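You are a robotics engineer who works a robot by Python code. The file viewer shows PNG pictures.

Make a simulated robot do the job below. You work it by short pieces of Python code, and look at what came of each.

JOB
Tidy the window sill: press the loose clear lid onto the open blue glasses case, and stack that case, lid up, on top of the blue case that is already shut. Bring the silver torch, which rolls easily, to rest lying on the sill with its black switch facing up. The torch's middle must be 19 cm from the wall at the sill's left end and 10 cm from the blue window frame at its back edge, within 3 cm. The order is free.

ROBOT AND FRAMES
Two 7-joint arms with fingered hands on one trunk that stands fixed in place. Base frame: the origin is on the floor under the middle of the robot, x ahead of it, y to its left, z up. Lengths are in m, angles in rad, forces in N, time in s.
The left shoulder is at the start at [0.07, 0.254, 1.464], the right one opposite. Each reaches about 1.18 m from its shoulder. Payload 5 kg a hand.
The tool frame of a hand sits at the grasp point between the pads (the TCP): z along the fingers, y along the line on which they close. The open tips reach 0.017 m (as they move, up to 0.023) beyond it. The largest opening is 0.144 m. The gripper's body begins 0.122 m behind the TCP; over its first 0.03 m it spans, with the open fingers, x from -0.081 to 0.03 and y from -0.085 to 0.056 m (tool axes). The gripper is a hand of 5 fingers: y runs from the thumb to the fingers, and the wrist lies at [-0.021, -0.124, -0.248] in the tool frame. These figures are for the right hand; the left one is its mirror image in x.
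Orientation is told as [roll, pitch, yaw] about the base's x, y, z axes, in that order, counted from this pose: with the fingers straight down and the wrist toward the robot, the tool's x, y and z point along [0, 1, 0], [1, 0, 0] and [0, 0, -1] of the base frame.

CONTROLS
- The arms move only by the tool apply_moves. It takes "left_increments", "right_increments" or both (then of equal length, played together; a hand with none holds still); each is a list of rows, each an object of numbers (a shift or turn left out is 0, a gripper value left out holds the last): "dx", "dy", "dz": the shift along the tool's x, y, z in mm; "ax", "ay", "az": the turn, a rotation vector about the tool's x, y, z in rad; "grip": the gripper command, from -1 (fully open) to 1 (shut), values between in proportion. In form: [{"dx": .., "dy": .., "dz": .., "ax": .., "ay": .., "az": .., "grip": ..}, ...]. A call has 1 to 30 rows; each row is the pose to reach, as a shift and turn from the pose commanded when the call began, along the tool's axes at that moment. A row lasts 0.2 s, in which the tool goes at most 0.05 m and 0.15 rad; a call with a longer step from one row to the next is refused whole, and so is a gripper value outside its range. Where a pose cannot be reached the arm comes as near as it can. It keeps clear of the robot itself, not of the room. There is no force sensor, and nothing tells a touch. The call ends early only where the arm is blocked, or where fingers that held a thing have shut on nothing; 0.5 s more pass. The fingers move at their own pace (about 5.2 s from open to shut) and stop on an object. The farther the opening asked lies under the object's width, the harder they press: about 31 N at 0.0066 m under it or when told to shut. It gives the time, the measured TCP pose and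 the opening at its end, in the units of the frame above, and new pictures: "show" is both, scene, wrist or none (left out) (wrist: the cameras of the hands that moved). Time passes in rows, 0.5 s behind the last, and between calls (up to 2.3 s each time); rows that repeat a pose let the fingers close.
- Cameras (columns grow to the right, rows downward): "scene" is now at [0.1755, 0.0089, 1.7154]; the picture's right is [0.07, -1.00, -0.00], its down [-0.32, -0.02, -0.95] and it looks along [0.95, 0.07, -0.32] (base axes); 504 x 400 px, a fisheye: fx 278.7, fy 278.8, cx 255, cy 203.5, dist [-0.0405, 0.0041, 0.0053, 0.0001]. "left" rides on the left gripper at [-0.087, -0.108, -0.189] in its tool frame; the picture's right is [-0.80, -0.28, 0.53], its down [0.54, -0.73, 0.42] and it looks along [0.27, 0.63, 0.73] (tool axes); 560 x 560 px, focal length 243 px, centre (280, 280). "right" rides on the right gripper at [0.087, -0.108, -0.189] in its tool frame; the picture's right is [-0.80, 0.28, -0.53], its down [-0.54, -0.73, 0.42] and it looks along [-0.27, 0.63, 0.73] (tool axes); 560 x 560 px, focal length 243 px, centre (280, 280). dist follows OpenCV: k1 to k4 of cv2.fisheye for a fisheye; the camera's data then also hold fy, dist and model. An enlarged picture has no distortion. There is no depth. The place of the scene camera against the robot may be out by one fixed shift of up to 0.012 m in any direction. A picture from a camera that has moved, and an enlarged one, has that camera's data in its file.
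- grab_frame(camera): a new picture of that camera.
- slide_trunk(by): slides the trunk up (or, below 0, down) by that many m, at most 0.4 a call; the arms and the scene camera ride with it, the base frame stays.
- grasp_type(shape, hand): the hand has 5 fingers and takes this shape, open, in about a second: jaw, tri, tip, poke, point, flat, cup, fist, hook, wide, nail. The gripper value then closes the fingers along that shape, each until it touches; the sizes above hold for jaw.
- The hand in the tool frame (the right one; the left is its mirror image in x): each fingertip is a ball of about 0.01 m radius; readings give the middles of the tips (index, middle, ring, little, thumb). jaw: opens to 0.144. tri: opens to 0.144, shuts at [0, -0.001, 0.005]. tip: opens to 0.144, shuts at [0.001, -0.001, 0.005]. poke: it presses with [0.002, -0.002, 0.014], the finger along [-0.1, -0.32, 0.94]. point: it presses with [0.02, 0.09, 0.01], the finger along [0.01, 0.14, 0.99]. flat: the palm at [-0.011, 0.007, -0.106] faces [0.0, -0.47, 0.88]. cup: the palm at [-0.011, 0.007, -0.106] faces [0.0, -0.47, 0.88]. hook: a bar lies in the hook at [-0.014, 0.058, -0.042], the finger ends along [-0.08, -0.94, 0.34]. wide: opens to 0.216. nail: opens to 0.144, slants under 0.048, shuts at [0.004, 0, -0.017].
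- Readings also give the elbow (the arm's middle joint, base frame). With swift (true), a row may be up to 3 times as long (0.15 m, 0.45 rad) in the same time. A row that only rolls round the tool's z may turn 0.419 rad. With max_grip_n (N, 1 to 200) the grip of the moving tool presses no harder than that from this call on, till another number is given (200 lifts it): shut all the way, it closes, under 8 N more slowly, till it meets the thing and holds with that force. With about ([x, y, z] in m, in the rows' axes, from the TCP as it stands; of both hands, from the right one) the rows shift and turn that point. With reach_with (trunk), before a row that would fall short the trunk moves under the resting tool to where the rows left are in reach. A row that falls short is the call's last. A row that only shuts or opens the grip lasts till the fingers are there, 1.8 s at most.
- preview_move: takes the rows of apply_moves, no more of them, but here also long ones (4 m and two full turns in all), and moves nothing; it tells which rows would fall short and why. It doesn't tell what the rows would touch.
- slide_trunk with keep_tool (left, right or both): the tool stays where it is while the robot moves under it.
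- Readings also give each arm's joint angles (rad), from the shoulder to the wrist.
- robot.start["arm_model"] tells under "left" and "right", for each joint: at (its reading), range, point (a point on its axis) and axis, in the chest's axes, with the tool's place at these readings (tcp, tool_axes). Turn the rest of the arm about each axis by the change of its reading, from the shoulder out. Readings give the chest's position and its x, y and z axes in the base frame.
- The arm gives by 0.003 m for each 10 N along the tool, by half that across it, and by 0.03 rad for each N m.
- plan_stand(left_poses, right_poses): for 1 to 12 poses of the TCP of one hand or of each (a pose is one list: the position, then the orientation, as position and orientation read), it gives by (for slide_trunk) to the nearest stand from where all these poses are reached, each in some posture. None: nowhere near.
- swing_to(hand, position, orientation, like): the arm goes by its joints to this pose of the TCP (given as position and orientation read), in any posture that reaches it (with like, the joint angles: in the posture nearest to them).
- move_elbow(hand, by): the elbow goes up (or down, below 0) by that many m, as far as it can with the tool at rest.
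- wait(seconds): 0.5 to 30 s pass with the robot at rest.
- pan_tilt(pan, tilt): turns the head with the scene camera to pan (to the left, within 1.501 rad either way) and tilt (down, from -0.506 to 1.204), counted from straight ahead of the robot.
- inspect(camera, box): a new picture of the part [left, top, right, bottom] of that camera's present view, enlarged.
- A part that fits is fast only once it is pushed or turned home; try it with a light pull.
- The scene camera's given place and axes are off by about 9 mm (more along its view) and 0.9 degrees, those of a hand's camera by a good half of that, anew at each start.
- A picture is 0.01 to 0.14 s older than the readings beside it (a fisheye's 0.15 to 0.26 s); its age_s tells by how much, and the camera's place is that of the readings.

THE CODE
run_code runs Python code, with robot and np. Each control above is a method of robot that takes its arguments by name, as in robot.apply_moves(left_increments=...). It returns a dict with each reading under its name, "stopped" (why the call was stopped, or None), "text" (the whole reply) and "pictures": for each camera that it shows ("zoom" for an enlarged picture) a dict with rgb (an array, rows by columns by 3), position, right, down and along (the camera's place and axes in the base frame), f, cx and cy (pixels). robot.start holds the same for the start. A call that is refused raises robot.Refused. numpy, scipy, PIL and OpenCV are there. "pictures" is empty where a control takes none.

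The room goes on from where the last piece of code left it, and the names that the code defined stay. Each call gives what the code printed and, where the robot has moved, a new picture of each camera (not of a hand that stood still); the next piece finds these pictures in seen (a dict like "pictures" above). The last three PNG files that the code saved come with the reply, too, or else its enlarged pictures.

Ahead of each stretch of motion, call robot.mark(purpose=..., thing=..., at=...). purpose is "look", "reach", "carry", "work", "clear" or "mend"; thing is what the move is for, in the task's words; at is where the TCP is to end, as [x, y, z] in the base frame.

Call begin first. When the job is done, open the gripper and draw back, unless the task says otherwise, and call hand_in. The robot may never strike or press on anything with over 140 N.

Request:
begin()

```text
The code runs in /workdir/runs/start0.
time: 0.0
left_position: [0.6425, 0.3004, 1.3851]
left_orientation: [0.0, 0.001, 0.0]
left_opening: 0.1436
left_shape: jaw
left_fingertips: [[-0.0089, 0.0813, 0.0051], [0.016, 0.0818, 0.0067], [0.0397, 0.083, 0.0001], [0.0607, 0.0794, -0.0262], [0.0, -0.0831, 0.0029]]
left_joint angles: [1.028, 0.808, -0.405, 2.185, 1.009, -2.016, 0.785]
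left_elbow: [0.3711, 0.5846, 1.321]
right_position: [0.6301, -0.2362, 1.4552]
right_orientation: [-0.002, 0.002, -0.002]
right_opening: 0.1434
right_shape: jaw
right_fingertips: [[0.0087, 0.081, 0.0047], [-0.0158, 0.0817, 0.0048], [-0.0389, 0.0829, 0.0004], [-0.061, 0.0798, -0.0259], [0.0001, -0.0827, 0.0027]]
right_joint angles: [1.616, 0.942, -1.004, 2.15, -1.831, 1.801, -2.061]
right_elbow: [0.366, -0.616, 1.4952]
trunk travel left (down, up): [-0.561, 0.379]
chest position: [0.0083, 0.0005, 1.4637]
chest axes: [[1.0, -0.0002, -0.0052], [0.0002, 1.0, -0.0001], [0.0052, 0.0001, 1.0]]
head pan, tilt: [0.075, 0.319]
at 0 s; pictures: scene, right, left
```

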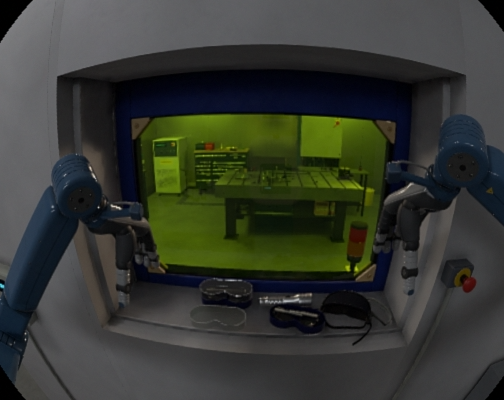

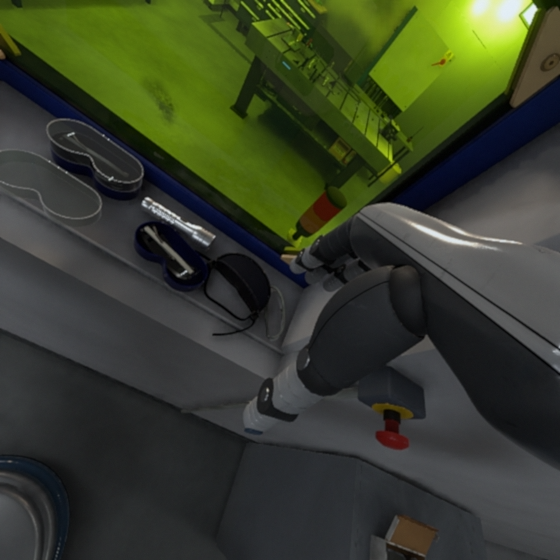

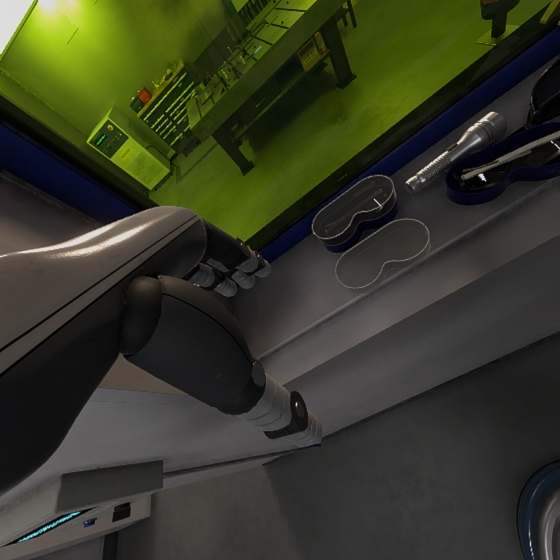

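```python
import json
from PIL import Image
s=robot.start
for k,v in s.items():
    if k not in('pictures','text'): print(k, v)
for k,p in s['pictures'].items():
    print(k,{a:b for a,b in p.items() if a!='rgb'})
z=robot.inspect(camera='scene',box=[170,250,400,360])
print({a:b for a,b in z['pictures']['zoom'].items() if a!='rgb'}, z['pictures']['zoom']['rgb'].shape)
z1=robot.inspect(camera='scene',box=[180,265,270,340])
z2=robot.inspect(camera='scene',box=[250,275,340,345])
```

```text
stopped None
time 0.0
left_position [0.6425, 0.3004, 1.3851]
left_orientation [0.0, 0.001, 0.0]
left_opening 0.1436
left_shape jaw
left_fingertips [[-0.0089, 0.0813, 0.0051], [0.016, 0.0818, 0.0067], [0.0397, 0.083, 0.0001], [0.0607, 0.0794, -0.0262], [0.0, -0.0831, 0.0029]]
left_joint angles [1.028, 0.808, -0.405, 2.185, 1.009, -2.016, 0.785]
left_elbow [0.3711, 0.5846, 1.321]
right_position [0.6301, -0.2362, 1.4552]
right_orientation [-0.002, 0.002, -0.002]
right_opening 0.1434
right_shape jaw
right_fingertips [[0.0087, 0.081, 0.0047], [-0.0158, 0.0817, 0.0048], [-0.0389, 0.0829, 0.0004], [-0.061, 0.0798, -0.0259], [0.0001, -0.0827, 0.0027]]
right_joint angles [1.616, 0.942, -1.004, 2.15, -1.831, 1.801, -2.061]
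right_elbow [0.366, -0.616, 1.4952]
trunk travel left (down, up) [-0.561, 0.379]
chest position [0.0083, 0.0005, 1.4637]
chest axes [[1.0, -0.0002, -0.0052], [0.0002, 1.0, -0.0001], [0.0052, 0.0001, 1.0]]
head pan, tilt [0.075, 0.319]
arm_model {'left': {'at': [1.02765, 0.80896, -0.40404, 2.18445, 1.00793, -2.01655, 0.78627], 'range': [[-1.15192, 2.96706], [-0.40143, 2.56563], [-2.56563, 2.56563], [0.03491, 2.51327], [-2.86234, 2.86234], [-2.00713, 2.00713], [-3.00197, 3.00197]], 'point': [[0.0623, 0.1716, 0.0008], [0.0623, 0.2536, 0.0008], [0.1456, 0.3552, -0.0489], [0.3649, 0.5827, -0.1421], [0.4301, 0.5097, -0.0383], [0.5016, 0.3221, 0.1762], [0.5351, 0.3222, 0.1325]], 'axis': [[0.0, -1.0, -0.0001], [0.5123, -0.0001, 0.8588], [-0.5928, -0.7236, 0.3536], [0.3699, -0.6346, -0.6786], [-0.2435, 0.6386, -0.73], [-0.561, -0.7067, -0.4312], [-0.609, -0.0005, 0.7932]], 'slides': [False, False, False, False, False, False, False], 'tcp': [0.6282, 0.301, -0.0709], 'tool_axes': [[-0.0005, 1.0, 0.0003], [1.0, 0.0005, 0.009], [0.009, 0.0003, -1.0]]}, 'right': {'at': [1.61548, 0.94195, -1.00339, 2.15077, -1.83102, 1.80188, -2.06211], 'range': [[-1.15192, 2.96706], [-0.40143, 2.56563], [-2.56563, 2.56563], [0.03491, 2.51327], [-2.86234, 2.86234], [-2.00713, 2.00713], [-3.00197, 3.00197]], 'point': [[0.0623, -0.1718, 0.0008], [0.0623, -0.2538, 0.0008], [0.1448, -0.3674, 0.0049], [0.3603, -0.6149, 0.0345], [0.4213, -0.5105, 0.1102], [0.4875, -0.2584, 0.2457], [0.521, -0.2585, 0.2021]], 'axis': [[0.0, -1.0, -0.0001], [0.0498, 0.0001, -0.9988], [0.5875, -0.8087, 0.0292], [-0.4762, -0.3162, 0.8205], [0.2254, 0.858, 0.4615], [-0.6989, 0.4724, -0.537], [0.6091, -0.0004, -0.7931]], 'slides': [False, False, False, False, False, False, False], 'tcp': [0.6141, -0.2372, -0.0013], 'tool_axes': [[0.0008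, 1.0, 0.0002], [1.0, -0.0008, 0.0092], [0.0092, 0.0001, -1.0]]}}
scene {'position': array([0.1755, 0.0089, 1.7154]), 'right': array([ 7.480e-02, -9.972e-01, -3.000e-04]), 'down': array([-0.3175, -0.0235, -0.948 ]), 'along': array([ 0.9453,  0.071 , -0.3184]), 'f': 278.7, 'cx': 255.0, 'cy': 203.5, 'fy': 278.8, 'dist': array([-0.0405,  0.0041,  0.0053,  0.0001]), 'model': 'fisheye', 'age_s': 0.193}
right {'position': array([ 0.5223, -0.1492,  1.6434]), 'right': array([ 0.2824, -0.7973,  0.5334]), 'down': array([-0.7261, -0.541 , -0.4243]), 'along': array([ 0.6269, -0.2675, -0.7317]), 'f': 243.2, 'cx': 280.0, 'cy': 280.0, 'age_s': 0.045}
left {'position': array([0.5347, 0.214 , 1.5741]), 'right': array([-0.2844, -0.7967, -0.5332]), 'down': array([-0.726 ,  0.5422, -0.423 ]), 'along': array([ 0.6261,  0.2667, -0.7327]), 'f': 243.2, 'cx': 280.0, 'cy': 280.0, 'age_s': 0.014}
{'position': array([0.1755, 0.0089, 1.7154]), 'right': array([ 7.480e-02, -9.972e-01, -3.000e-04]), 'down': array([-0.3175, -0.0235, -0.948 ]), 'along': array([ 0.9453,  0.071 , -0.3184]), 'f': 485.4, 'cx': 175.7, 'cy': 33.6, 'age_s': 0.193} (504, 504, 3)
at 0 s; pictures: 002_zoom.png, 003_zoom.png, 004_zoom.png
```

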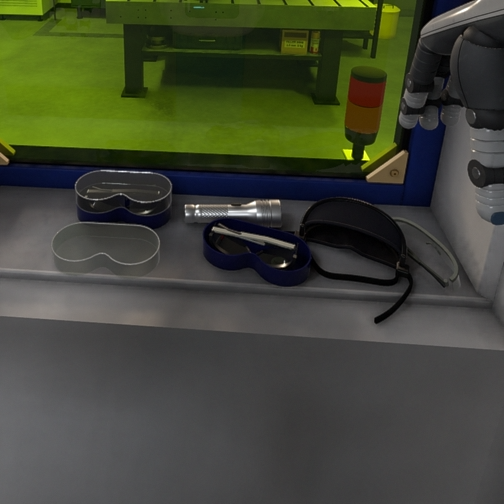

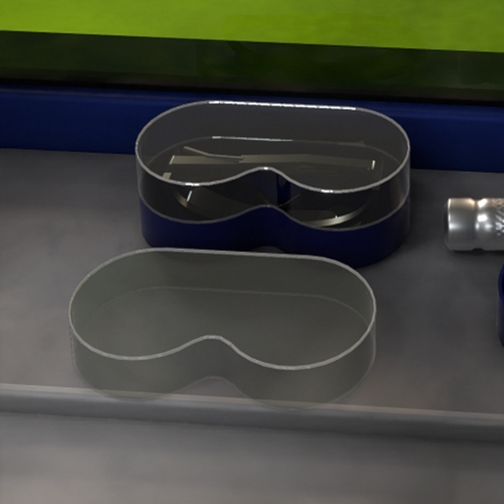

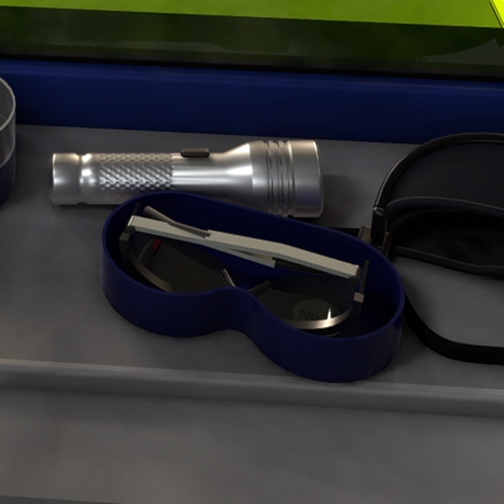

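```python
Z={}
Z['s0']=z['pictures']['zoom'];Z['s1']=z1['pictures']['zoom'];Z['s2']=z2['pictures']['zoom']
def insp(name,cam,box):
    Z[name]=robot.inspect(camera=cam,box=box)['pictures']['zoom']
    p=Z[name];print(name,p['f'],p['cx'],p['cy'],p['rgb'].shape)
insp('l1','left',[300,160,440,300])
insp('l2','left',[400,70,560,230])
insp('r1','right',[0,100,150,250])
```

```text
l1 972.9 -80.0 480.0 (560, 560, 3)
l2 851.3 -420.0 735.0 (560, 560, 3)
r1 908.0 1045.3 672.0 (560, 560, 3)
at 0 s; pictures: 005_zoom.png, 006_zoom.png, 007_zoom.png
```

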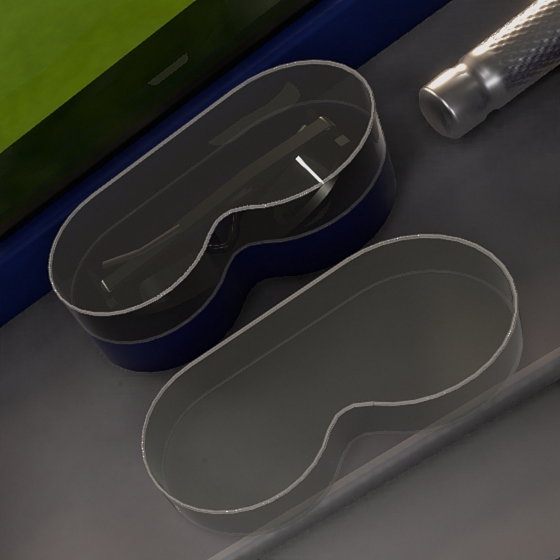

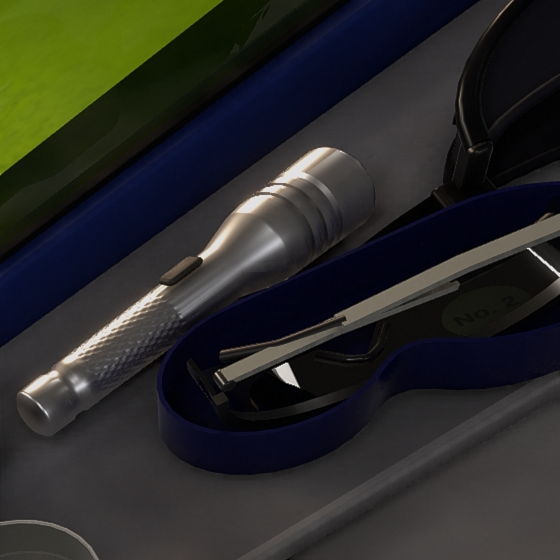

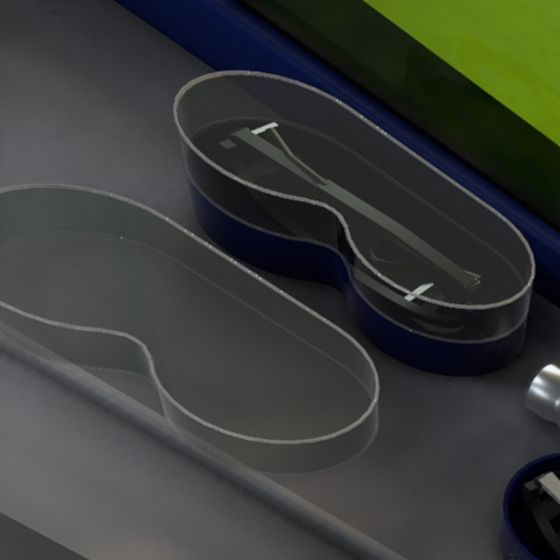

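```python
insp('r2','right',[120,180,240,300])
insp('s3','scene',[90,250,200,350])
insp('s4','scene',[310,260,420,360])
```

```text
r2 1135.0 746.7 466.7 (560, 560, 3)
s3 863.0 678.6 -123.1 (504, 504, 3)
s4 839.6 -171.0 -155.8 (504, 504, 3)
at 0 s; pictures: 008_zoom.png, 009_zoom.png, 010_zoom.png
```

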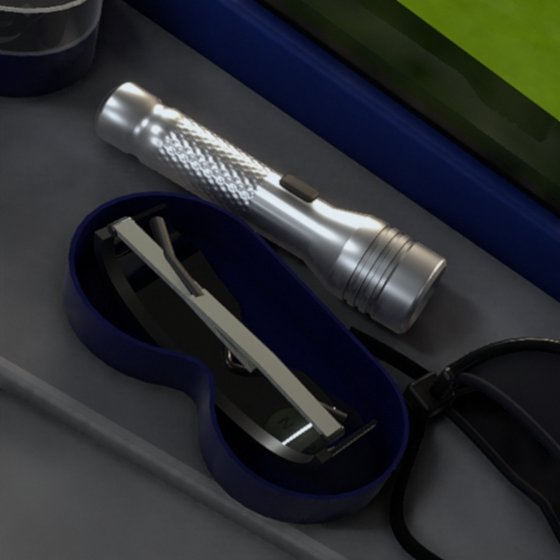

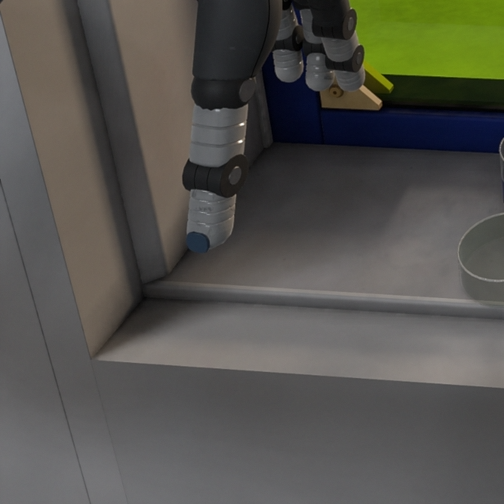

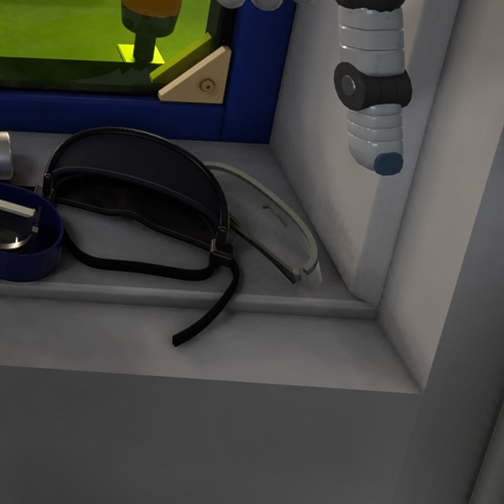

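```python
import cv2
from scipy.spatial.transform import Rotation as Rot
from scipy.optimize import least_squares
np.set_printoptions(precision=4,suppress=True,linewidth=160)
def ray(p,u,v):
    if p.get('model')=='fisheye':
        K=np.array([[p['f'],0,p['cx']],[0,p['fy'],p['cy']],[0,0,1]])
        x,y=cv2.fisheye.undistortPoints(np.array([[[u,v]]],float),K,np.array(p['dist'],float))[0,0]
    else:
        x=(u-p['cx'])/p['f'];y=(v-p['cy'])/p['f']
    d=x*np.array(p['right'])+y*np.array(p['down'])+np.array(p['along'])
    return np.array(p['position'],float),d/np.linalg.norm(d)
def proj(p,X):
    X=np.atleast_2d(X)-np.array(p['position'])
    c=np.stack([X@np.array(p['right']),X@np.array(p['down']),X@np.array(p['along'])],1)
    if p.get('model')=='fisheye':
        r=np.hypot(c[:,0],c[:,1]);th=np.arctan2(r,c[:,2]);k=p['dist']
        td=th*(1+k[0]*th**2+k[1]*th**4+k[2]*th**6+k[3]*th**8)
        return np.stack([p['cx']+p['f']*td*c[:,0]/r,p['cy']+p['fy']*td*c[:,1]/r],1)
    return np.stack([p['cx']+p['f']*c[:,0]/c[:,2],p['cy']+p['f']*c[:,1]/c[:,2]],1)
def tri(obs):
    A=np.zeros((3,3));b=np.zeros(3);rs=[]
    for n,u,v in obs:
        o,d=ray(Z[n] if isinstance(n,str) else n,u,v);M=np.eye(3)-np.outer(d,d);A+=M;b+=M@o;rs.append((o,M))
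    X=np.linalg.solve(A,b)
    return X,[round(float(np.linalg.norm(M@(X-o)))*1000,1) for o,M in rs]
def onz(n,u,v,z):
    o,d=ray(Z[n] if isinstance(n,str) else n,u,v);return o+d*(z-o[2])/d[2]
for nm,obs in dict(lidnotch=[('s1',213,337),('l1',348,407),('r1',142,343)],
  shutnotch=[('s1',268,168),('l1',228,211),('r1',337,210)],
  shutnotch_mid=[('s1',270,206),('l1',243,247),('r1',337,249)],
  switch=[('s2',195,152),('l2',181,269),('r2',299,187)],
  opennotch=[('s2',243,290),('l2',397,350),('r2',203,366)],
  ).items():
    print(nm,tri(obs),tri(obs[1:]),tri(obs[:2]),tri(obs[::2]))
```

```text
lidnotch (array([0.7828, 0.1648, 1.1536]), [10.2, 6.7, 7.8]) (array([0.7803, 0.1598, 1.1669]), [3.3, 3.3]) (array([0.7777, 0.1636, 1.1538]), [7.6, 7.6]) (array([0.7991, 0.1783, 1.1316]), [5.4, 5.4])
shutnotch (array([0.8929, 0.1537, 1.1865]), [12.7, 7.4, 8.0]) (array([0.889 , 0.1494, 1.1999]), [2.1, 2.1]) (array([0.8891, 0.1526, 1.1846]), [9.6, 9.6]) (array([0.9137, 0.1671, 1.1637]), [7.7, 7.7])
shutnotch_mid (array([0.8932, 0.1544, 1.1577]), [12.1, 6.9, 8.4]) (array([0.8888, 0.1505, 1.172 ]), [2.4, 2.4]) (array([0.8924, 0.1531, 1.1529]), [8.9, 8.9]) (array([0.9123, 0.1668, 1.1359]), [7.9, 7.9])
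switch (array([ 0.9053, -0.0488,  1.1696]), [15.1, 9.1, 7.6]) (array([ 0.9026, -0.0503,  1.1831]), [1.0, 1.0]) (array([ 0.8961, -0.047 ,  1.1727]), [11.7, 11.7]) (array([ 0.9461, -0.0427,  1.1257]), [6.0, 6.0])
opennotch (array([ 0.7975, -0.0693,  1.1596]), [12.4, 7.9, 7.3]) (array([ 0.7957, -0.0691,  1.1736]), [1.5, 1.5]) (array([ 0.7935, -0.07  ,  1.1589]), [9.7, 9.7]) (array([ 0.8215, -0.0653,  1.1259]), [5.4, 5.4])
at 0 s; pictures: none, as the robot has not moved
```

```python
def tiles(cam,box,size):
    out=[]
    l,t,r,b=box
    nx=int(np.ceil((r-l)/size));ny=int(np.ceil((b-t)/size))
    W,H=(504,400) if cam=='scene' else (560,560)
    for j in range(ny):
        for i in range(nx):
            x0=min(l+i*size,W-size);y0=min(t+j*size,H-size)
            out.append(robot.inspect(camera=cam,box=[int(x0),int(y0),int(x0+size),int(y0+size)])['pictures']['zoom'])
    return out
def sample(pics,P):
    sh=P.shape[:2];X=P.reshape(-1,3)
    out=np.zeros(sh+(3,),np.uint8);best=np.full(sh,-1e9)
    for p in pics:
        uv=proj(p,X).reshape(sh+(2,)).astype(np.float32)
        front=((X-p['position'])@p['along']).reshape(sh)>0
        h,w=p['rgb'].shape[:2]
        m=np.minimum(np.minimum(uv[...,0],w-uv[...,0]),np.minimum(uv[...,1],h-uv[...,1]))
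        sc=np.where((m>-0.5)&front,p['f']+np.minimum(m,20)*0.1,-1e9)
        im=cv2.remap(p['rgb'],uv[...,0]-0.5,uv[...,1]-0.5,cv2.INTER_LINEAR,borderMode=cv2.BORDER_REPLICATE)
        k=sc>best;out[k]=im[k];best[k]=sc[k]
    return out
def top(pics,z,xr,yr,res):
    xs=np.arange(xr[1],xr[0],-res);ys=np.arange(yr[1],yr[0],-res)
    P=np.stack([np.repeat(xs[:,None],len(ys),1),np.repeat(ys[None],len(xs),0),np.full((len(xs),len(ys)),z)],-1)
    return sample(pics,P)
def gam(im,g=0.6): return (255*(im/255.)**g).astype(np.uint8)
def save(im,n): Image.fromarray(im).save(n)
T={}
T['L0']=tiles('left',[280,20,560,302],94)+[s['pictures']['left']]
T['R0']=tiles('right',[0,100,282,382],94)+[s['pictures']['right']]
T['S0']=tiles('scene',[90,265,420,335],70)+[s['pictures']['scene']]
ims=[gam(top(T[k],z,(0.62,1.02),(-0.5,0.6),0.001)) for k,z in (('L0',1.14),('R0',1.14),('S0',1.12))]
save(np.vstack(ims),'top.png')
```

```text
at 0 s; pictures: top.png
```

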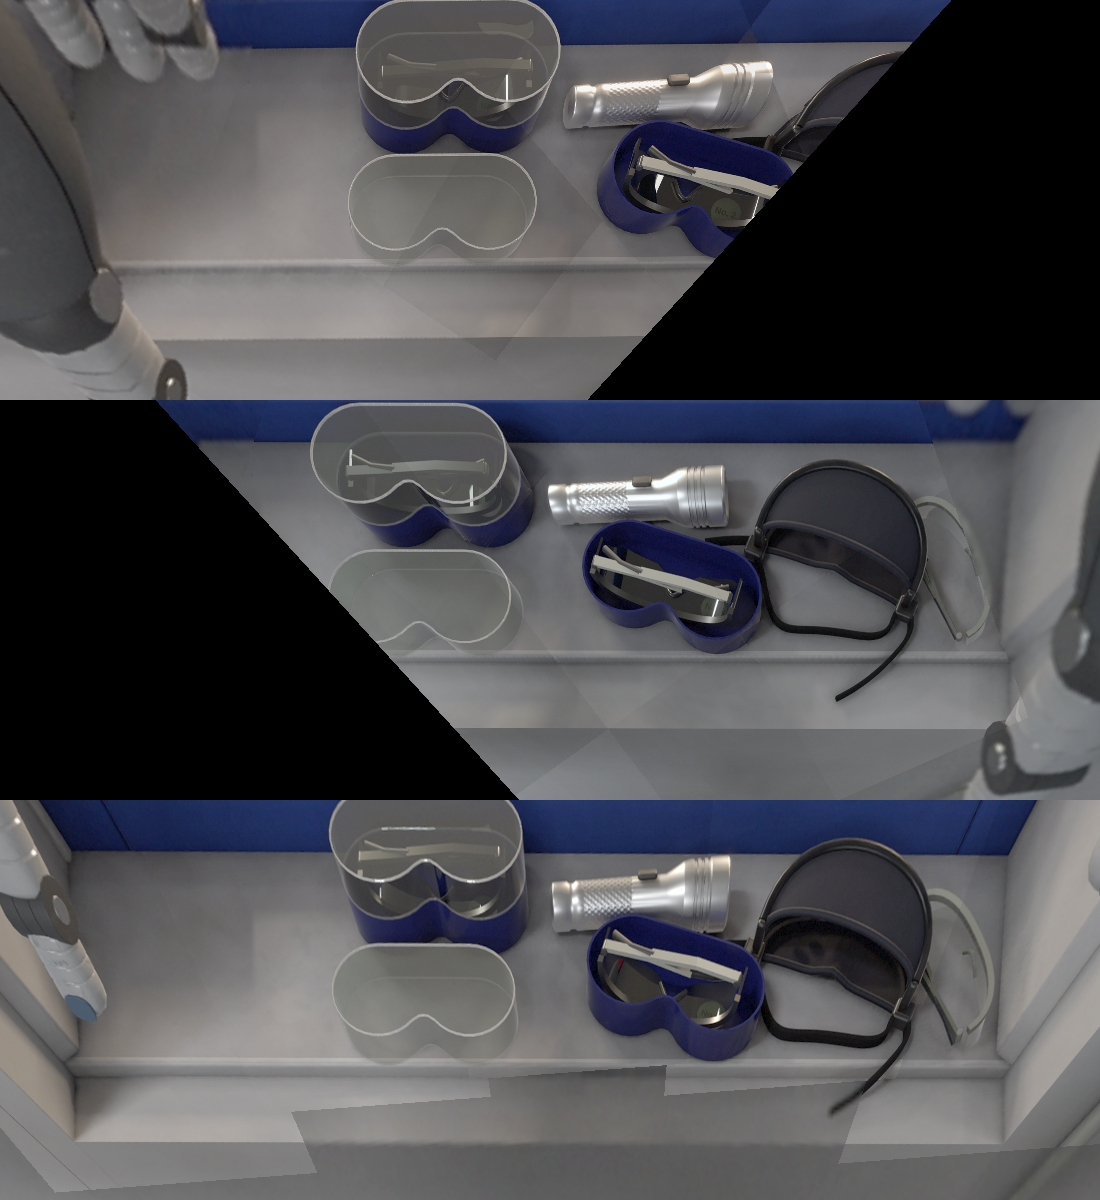

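```python
def grid(im,xr,yr,res,step=0.02):
    im=im.copy()
    for x in np.arange(np.ceil(xr[0]/step)*step,xr[1],step):
        r=int(round((xr[1]-x)/res));cv2.line(im,(0,r),(12,r),(255,255,0),1);cv2.putText(im,'%.2f'%x,(14,r+4),0,0.35,(255,255,0),1)
    for y in np.arange(np.ceil(yr[0]/step)*step,yr[1],step):
        c=int(round((yr[1]-y)/res));cv2.line(im,(c,0),(c,12),(255,255,0),1);cv2.putText(im,'%.2f'%y,(c-14,24),0,0.35,(255,255,0),1)
    return im
xr=(0.74,0.98);yr=(0.04,0.28)
a=grid(gam(top(T['L0'],1.167,xr,yr,0.00025)),xr,yr,0.00025)
save(a,'a.png')
xr=(0.74,0.98);yr=(-0.19,0.07)
a=grid(gam(top(T['R0'],1.1736,xr,yr,0.00025),0.5),xr,yr,0.00025)
save(a,'b.png')
insp('l3','left',[305,195,365,255])
insp('l4','left',[350,170,410,230])
insp('r3','right',[95,150,155,210])
insp('r4','right',[130,215,190,275])
save(np.vstack([np.hstack([gam(Z[k]['rgb'],0.5) for k in ks]) for ks in (('l3','l4'),('r3','r4'))]),'c.png')
```

```text
l3 2270.0 -233.3 793.3 (560, 560, 3)
l4 2270.0 -653.3 1026.7 (560, 560, 3)
r3 2270.0 1726.7 1213.3 (560, 560, 3)
r4 2270.0 1400.0 606.7 (560, 560, 3)
at 0 s; pictures: a.png, b.png, c.png
```

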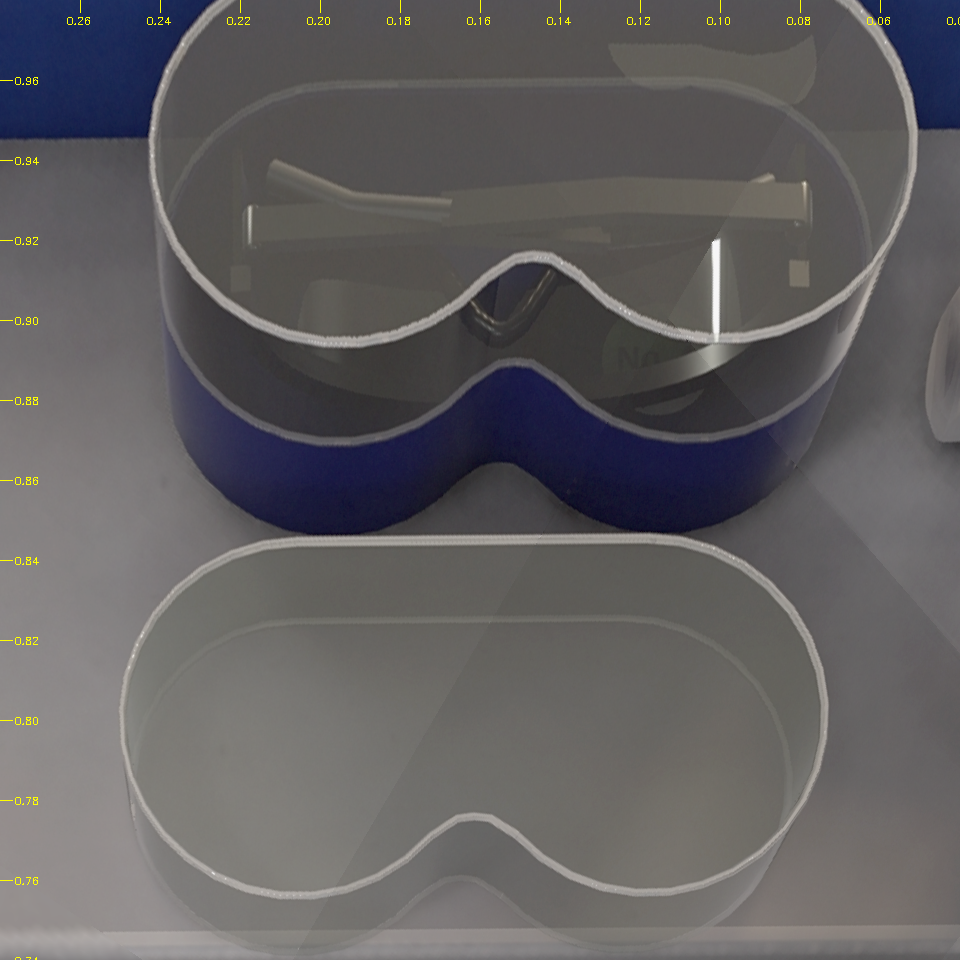

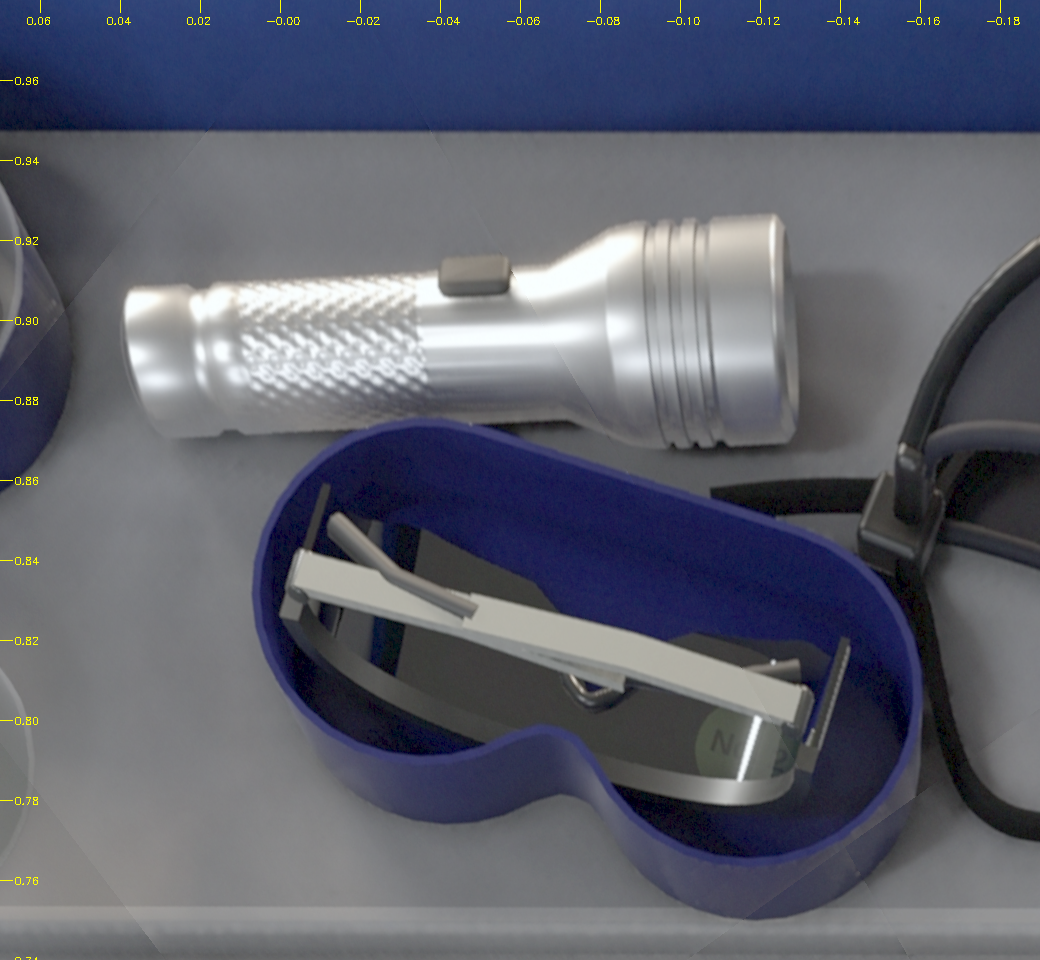

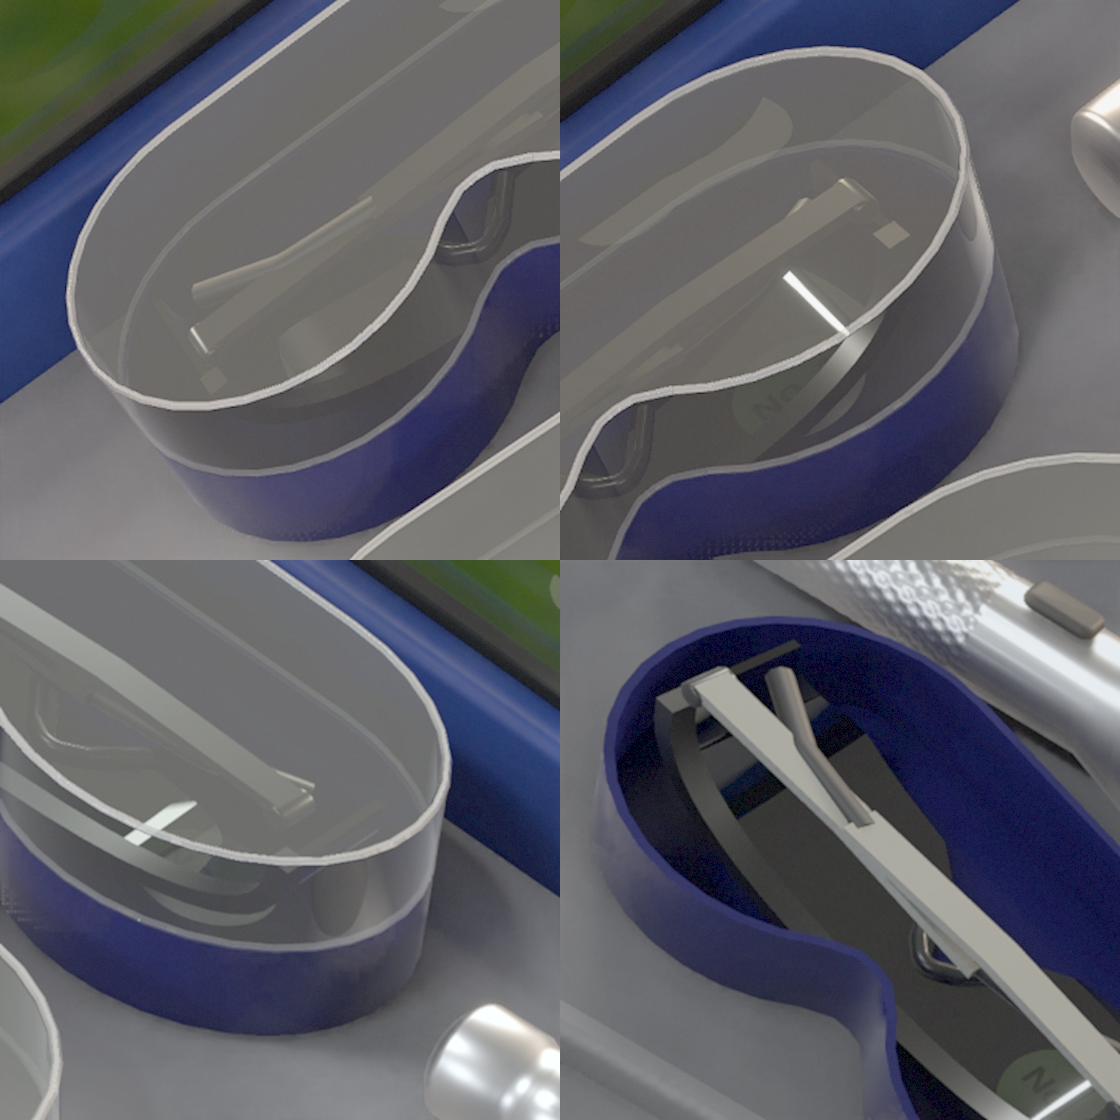

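```python
from scipy.interpolate import splprep,splev
from scipy.ndimage import gaussian_filter1d
from scipy.spatial import cKDTree
pp=np.array([(473,539),(570,539),(660,538),(720,553),(775,592),(812,650),(825,705),(812,775),(775,835),(715,877),(640,892),(570,877),(520,840),(473,817),(428,842),(375,879),(300,895),(230,881),(172,842),(132,775),(122,710),(135,650),(172,592),(230,553),(300,540),(390,539),(473,539)],float)
W=np.stack([0.98-pp[:,1]*0.00025,0.28-pp[:,0]*0.00025],1)
def resamp(W,n=200):
    tck,u=splprep(W.T,s=0,per=1);d=np.array(splev(np.linspace(0,1,4001),tck)).T
    L=np.r_[0,np.cumsum(np.linalg.norm(np.diff(d,axis=0),axis=1))];t=np.linspace(0,L[-1],n,endpoint=False)
    C=np.stack([np.interp(t,L,d[:,0]),np.interp(t,L,d[:,1])],1)
    tg=np.roll(C,-1,0)-np.roll(C,1,0);tg/=np.linalg.norm(tg,axis=1)[:,None]
    N=np.stack([tg[:,1],-tg[:,0]],1)
    if np.mean(np.sum(N*(C-C.mean(0)),1))<0:N=-N
    return C,N
C,N=resamp(W)
ts=np.arange(-0.004,0.00401,0.0001)
P=np.concatenate([C[:,None]+ts[None,:,None]*N[:,None],np.full((200,len(ts),1),1.167)],-1)
pr=sample(T['L0'],P).astype(float).mean(-1)
rid=gaussian_filter1d(pr,7,axis=1,order=2)
off=ts[rid.argmin(1)];C=C+gaussian_filter1d(off,1,mode='wrap')[:,None]*N
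# straight edge
k=(C[:,0]>0.84)&(abs(C[:,1]-0.162)<0.04);m=np.polyfit(C[k,1],C[k,0],1);yaw=-np.arctan(m[0])
def R2(a):return np.array([[np.cos(a),-np.sin(a)],[np.sin(a),np.cos(a)]])
Cl=C@R2(yaw);cen=(Cl.max(0)+Cl.min(0))/2;Cl-=cen
print(yaw,R2(yaw)@cen,Cl.max(0)-Cl.min(0))
OUT,ON=resamp(np.vstack([Cl,Cl[:1]]),200)
OD,ODN=resamp(np.vstack([Cl,Cl[:1]]),3000);tree=cKDTree(OD)
def sdist(q):
    _,i=tree.query(q);return np.sum((q-OD[i])*ODN[i],1)
print('asym',np.abs(sdist(OUT*[1,-1])).max())
OUT=OUT-0.5*sdist(OUT*[1,-1])[:,None]*ON
OUT,ON=resamp(np.vstack([OUT,OUT[:1]]),200);OD,ODN=resamp(np.vstack([OUT,OUT[:1]]),3000);tree=cKDTree(OD)
print('asym',np.abs(sdist(OUT*[1,-1])).max(), OUT[100])
def camR(p):
    M=np.stack([p['right'],p['down'],p['along']],1);u,_,vt=np.linalg.svd(M);return u@vt
def corr(p,c):
    R=camR(p);q=dict(p);R1=R@Rot.from_rotvec(c[3:]).as_matrix()
    q['position']=p['position']+R@c[:3];q['right'],q['down'],q['along']=R1.T;return q
def curve(x,y,yaw,z,sc=1,grow=0):
    Q=(OUT*sc+grow*ON)@R2(yaw).T+[x,y];n=ON@R2(yaw).T
    return np.c_[Q,np.full(200,z)],np.c_[n,np.zeros(200)]
def ridge(pics,Q,n,w=0.004,sig=7):
    ts=np.arange(-w,w+1e-6,0.0001)
    im=sample(pics,Q[:,None]+ts[None,:,None]*n[:,None]).astype(float)
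    pr=im.mean(-1);ok=(im.max(-1)>0).all(1)
    r=gaussian_filter1d(pr,sig,axis=1,order=2,mode='nearest');i=r.argmin(1)
    return Q+ts[i][:,None]*n,ok
def fitplanar(pics,x,y,yaw,z,sc=1,ws=(0.012,0.006,0.003,0.003)):
    v=np.array([x,y,yaw,sc])
    for w in ws:
        Q,n=curve(v[0],v[1],v[2],z,v[3]);X,ok=ridge(pics,Q,n,w);X=X[ok]
        f=lambda v:sdist(((X[:,:2]-v[:2])@R2(v[2]))/v[3])*1000
        r=least_squares(f,v,loss='cauchy',f_scale=max(0.3,w*150));v=r.x
    e=f(v);return v,X[abs(e)<0.6],np.median(abs(e))
OBS=[]
def addobs(view,cam,obj,X):
    p=T[view][0];d=(X-p['position'])@camR(p);OBS.append((view,cam,obj,d/np.linalg.norm(d,axis=1)[:,None]))
for view,cam,nm,nz,obj,z in [('L0','left','l1',(348,407),'lid',1.167),('R0','right','r1',(142,343),'lid',1.167),('S0','scene','s1',(213,337),'lid',1.145),
   ('L0','left','l1',(228,211),'shut',1.2),('R0','right','r1',(337,210),'shut',1.2),('S0','scene','s1',(268,168),'shut',1.177)]:
    q=onz(nm,*nz,z);v,X,e=fitplanar(T[view],q[0]-OUT[100,0],q[1],0,z);print(view,obj,v,len(X),e);addobs(view,cam,obj,X)
```

```text
0.008126835250413996 [0.8012 0.1617] [0.0889 0.176 ]
asym 0.0004258628789765858
asym 1.3836176156126452e-06 [-0.025   0.0004]
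L0 lid [0.8012 0.1618 0.0096 1.    ] 200 0.09705705330946532
R0 lid [ 0.8082  0.1637 -0.0028  0.978 ] 156 0.09849618942490265
S0 lid [ 0.8032  0.17   -0.0063  0.9833] 159 0.373426852762858
L0 shut [0.9104 0.1523 0.0123 0.9968] 183 0.10665724856717892
R0 shut [ 0.9146  0.1515 -0.005   0.9741] 191 0.1048872625693478
S0 shut [ 0.9094  0.1589 -0.0084  0.9784] 138 0.41382552886254403
at 0 s; pictures: none, as the robot has not moved
```

```python
T['S0']=tiles('scene',[170,265,340,345],45)+T['S0']
def overlay(p,curves,g=0.6,scale=1):
    im=gam(p['rgb'],g).copy()
    for Q,col in curves:
        for u,v in proj(p,Q):
            if abs(u)<5000 and abs(v)<5000: cv2.circle(im,(int((u-.5)*8),int((v-.5)*8)),6,col,-1,cv2.LINE_AA,3)
    return im
def blue(im):
    im=im.astype(float);return (im[...,2]-0.5*(im[...,0]+im[...,1]))/(im.sum(-1)+15)
def edge(pics,Q,n,w=0.004,fn=blue,sign=-1,sig=4):
    ts=np.arange(-w,w+1e-6,0.0001)
    im=sample(pics,Q[:,None]+ts[None,:,None]*n[:,None]);ok=(im.max(-1)>0).all(1)
    pr=gaussian_filter1d(fn(im),0.7,axis=0)
    r=sign*gaussian_filter1d(pr,sig,axis=1,order=1,mode='nearest');i=r.argmax(1)
    return Q+ts[i][:,None]*n,ok
OBS=[o for o in OBS if o[0]!='S0']
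for nz,obj,z in [((213,337),'lid',1.145),((268,168),'shut',1.177)]:
    q=onz('s1',*nz,z);v,X,e=fitplanar(T['S0'],q[0]-OUT[100,0],q[1],0,z)
    Q,n=curve(v[0],v[1],v[2],z,v[3]);X,ok=ridge(T['S0'],Q,n,0.002);addobs('S0','scene',obj,X[ok]);print(v,e)
# open case: far outer rim edge and near foot edge
for view,cam,nm,nz,z,sc in [('L0','left','l2',(397,350),1.172,1),('R0','right','r2',(203,366),1.172,0.977),('S0','scene','s2',(243,290),1.149,0.98)]:
    q=onz(nm,*nz,z);yaw=-0.27;c=q[:2]-R2(yaw)@OUT[100];v=np.array([c[0],c[1],yaw,0.032]);cp=T[view][0]['position']
    for w in (0.006,0.003,0.002):
        Q,n=curve(*v[:3],z,sc,0.001);d=Q-cp;d[:,2]=0;d/=np.linalg.norm(d,axis=1)[:,None];cs=np.sum(d*n,1)
        Xt,ok=edge(T[view],Q,n,w,lambda im:im.astype(float)[...,:2].mean(-1),1);Xt=Xt[ok&(cs>0.15)&(OUT[:,0]>-0.02)]
        Q,n=curve(*v[:3],z-v[3],sc,0.001);Xb,ok=edge(T[view],Q,n,w,lambda im:im.astype(float)[...,:2].mean(-1),1);Xb=Xb[ok&(cs<-0.3)]
        f=lambda v:np.r_[sdist(((Xt[:,:2]-v[:2])@R2(v[2]))/sc),sdist((((cp+(Xb-cp)*((z-v[3]-cp[2])/(Xb[:,2]-cp[2]))[:,None])[:,:2]-v[:2])@R2(v[2]))/sc)]*1000-1
        v=least_squares(f,v,loss='cauchy',f_scale=0.5).x
    print(view,v,np.median(abs(f(v))),len(Xt),len(Xb));addobs(view,cam,'open',Xt);addobs(view,cam,'openb',Xb)
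# frame foot line
for view,cam,z,x0,ys in [('L0','left',1.14,0.974,np.r_[np.arange(0.27,0.36,0.005),np.arange(-0.25,0.02,0.005)]),('R0','right',1.14,0.977,np.r_[np.arange(0.31,0.35,0.005),np.arange(-0.33,0.06,0.005)]),('S0','scene',1.12,0.967,np.r_[np.arange(0.29,0.5,0.005),np.arange(-0.1,0.06,0.005),np.arange(-0.4,-0.32,0.005)])]:
    Q=np.c_[np.full(len(ys),x0),ys,np.full(len(ys),z)];X,ok=edge(T[view],Q,np.tile([1.,0,0],(len(ys),1)),0.007,blue,1,8);addobs(view,cam,'frame',X[ok]);print(np.polyfit(X[:,1],X[:,0],1))
CI={'left':0,'right':6,'scene':12}
names=['lidx','lidy','lidyaw','shutx','shuty','shutyaw','openx','openy','openyaw','sill','hl','hs','ho','sc','frame','grow']
g0=np.array([0.803,0.162,0,0.912,0.152,0,0.82,-0.075,-0.27,1.139,0.027,0.06,0.033,1,0.975,0.001])
def res_static(v):
    g=dict(zip(names,v[18:]));out=[]
    for view,cam,obj,d in OBS:
        q=corr(T[view][0],v[CI[cam]:CI[cam]+6]);D=d@camR(q).T;o=q['position']
        z=g['sill']+{'lid':g['hl'],'shut':g['hs'],'open':g['ho']}.get(obj,0)
        X=o+D*((z-o[2])/D[:,2])[:,None]
        if obj=='frame':e=X[:,0]-g['frame']
        else:
            b=obj[:4] if obj!='lid' else obj
            e=sdist(((X[:,:2]-[g[b+'x'],g[b+'y']])@R2(g[b+'yaw']))/g['sc'])-(g['grow'] if b=='open' else 0)
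        e=e*1000/0.4;out.append(np.sign(e)*np.sqrt(np.log1p(e*e))*0.7)
    return out
PRI=np.r_[[0.003]*3,[0.005]*3,[0.003]*3,[0.005]*3,[0.008]*3,[0.009]*3]
r=least_squares(lambda v:np.concatenate(res_static(v)+[v[:18]/PRI]),np.r_[np.zeros(18),g0],x_scale=0.01)
V=r.x;sd=np.sqrt(np.diag(np.linalg.inv(r.jac.T@r.jac)))
print(V[:18].reshape(3,6),sd[:18].reshape(3,6));G=dict(zip(names,V[18:]))
for n_,a,b in zip(names,V[18:],sd[18:]):print(n_,round(a,4),round(b,4))
print([(o[0],o[2],round(float(np.median(abs(e))),2)) for o,e in zip(OBS,res_static(V))])
```

```text
[ 0.8034  0.1701 -0.0052  0.9836] 0.39535268286394465
[ 0.9095  0.159  -0.0067  0.9784] 0.4878558125728871
L0 [ 0.8159 -0.0807 -0.3008  0.027 ] 0.28456996265220647 74 73
R0 [ 0.8197 -0.077  -0.3039  0.0243] 0.25369978546331207 95 78
S0 [ 0.8135 -0.0712 -0.304   0.0264] 0.22690387683819235 96 86
[-0.0104  0.9758]
[0.0019 0.9779]
[0.0046 0.9673]
[[ 0.0026 -0.0032  0.0067  0.0002  0.0007  0.0079]
 [-0.0012  0.0015 -0.0067 -0.0033 -0.0017 -0.0024]
 [-0.0003 -0.0089 -0.0037  0.0131  0.0051 -0.0054]] [[0.0025 0.0023 0.0023 0.0013 0.0014 0.0003]
 [0.0026 0.0022 0.0021 0.0013 0.0012 0.0004]
 [0.0023 0.0021 0.0041 0.0007 0.0015 0.0005]]
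lidx 0.797 0.0037
lidy 0.1617 0.0025
lidyaw -0.0004 0.0009
shutx 0.9045 0.0047
shuty 0.1515 0.0025
shutyaw -0.0011 0.0009
openx 0.812 0.0038
openy -0.075 0.0024
openyaw -0.304 0.0011
sill 1.1482 0.0053
hl 0.0264 0.0004
hs 0.0561 0.0006
ho 0.0276 0.0004
sc 0.967 0.0101
frame 0.964 0.0052
grow 0.0006 0.0001
[('L0', 'lid', 0.12), ('R0', 'lid', 0.23), ('L0', 'shut', 0.19), ('R0', 'shut', 0.19), ('S0', 'lid', 0.19), ('S0', 'shut', 0.22), ('L0', 'open', 0.98), ('L0', 'openb', 0.15), ('R0', 'open', 0.37), ('R0', 'openb', 0.16), ('S0', 'open', 1.13), ('S0', 'openb', 0.14), ('L0', 'frame', 0.12), ('R0', 'frame', 0.09), ('S0', 'frame', 0.1)]
at 0 s; pictures: 043_zoom.png, 044_zoom.png, 045_zoom.png
```

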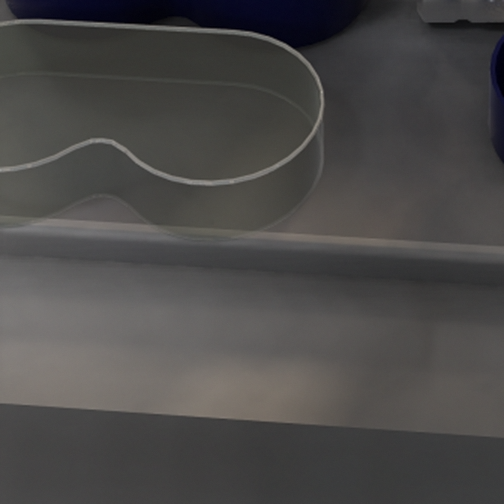

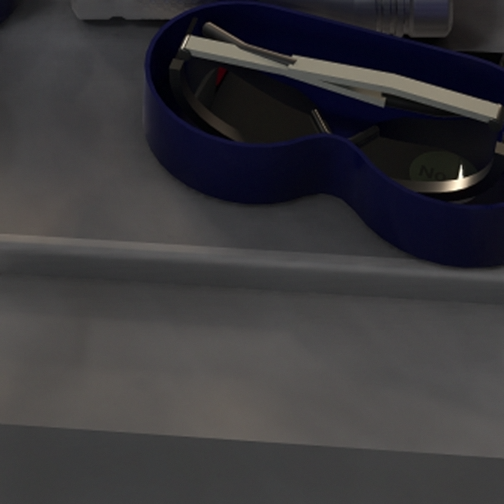

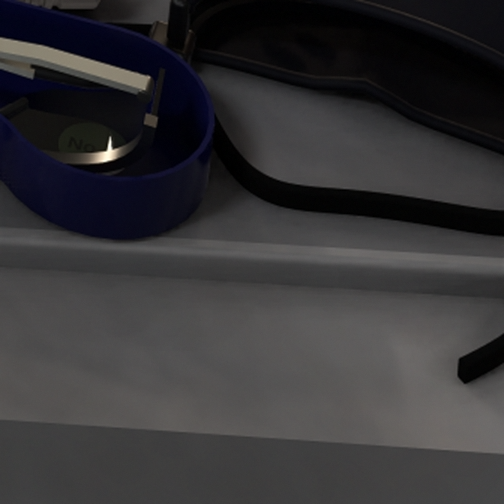

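```python
def CC(cam):return V[CI[cam]:CI[cam]+6]
def cz(n):return corr(Z[n],CC({'l':'left','r':'right','s':'scene'}[n[0]]))
def obspts(view,obj):
    p=T[view][0]
    return np.vstack([p['position']+0.5*d@camR(p).T for vw,c,o,d in OBS if vw==view and o==obj])
ims=[]
for n_,vw in (('l2','L0'),('r2','R0'),('s2','S0')):
    p=cz(n_);cv=[(curve(G['openx'],G['openy'],G['openyaw'],G['sill']+h,G['sc'],G['grow'])[0][::2],(0,255,0)) for h in (0,G['ho'])]
    im=overlay(p,cv);q=dict(Z[n_]);q['rgb']=im;ims.append(cv2.resize(overlay(q,[(obspts(vw,'open'),(255,0,0))],1),(560,560)))
save(np.hstack(ims),'a.png')
```

```text
at 0 s; pictures: a.png
```

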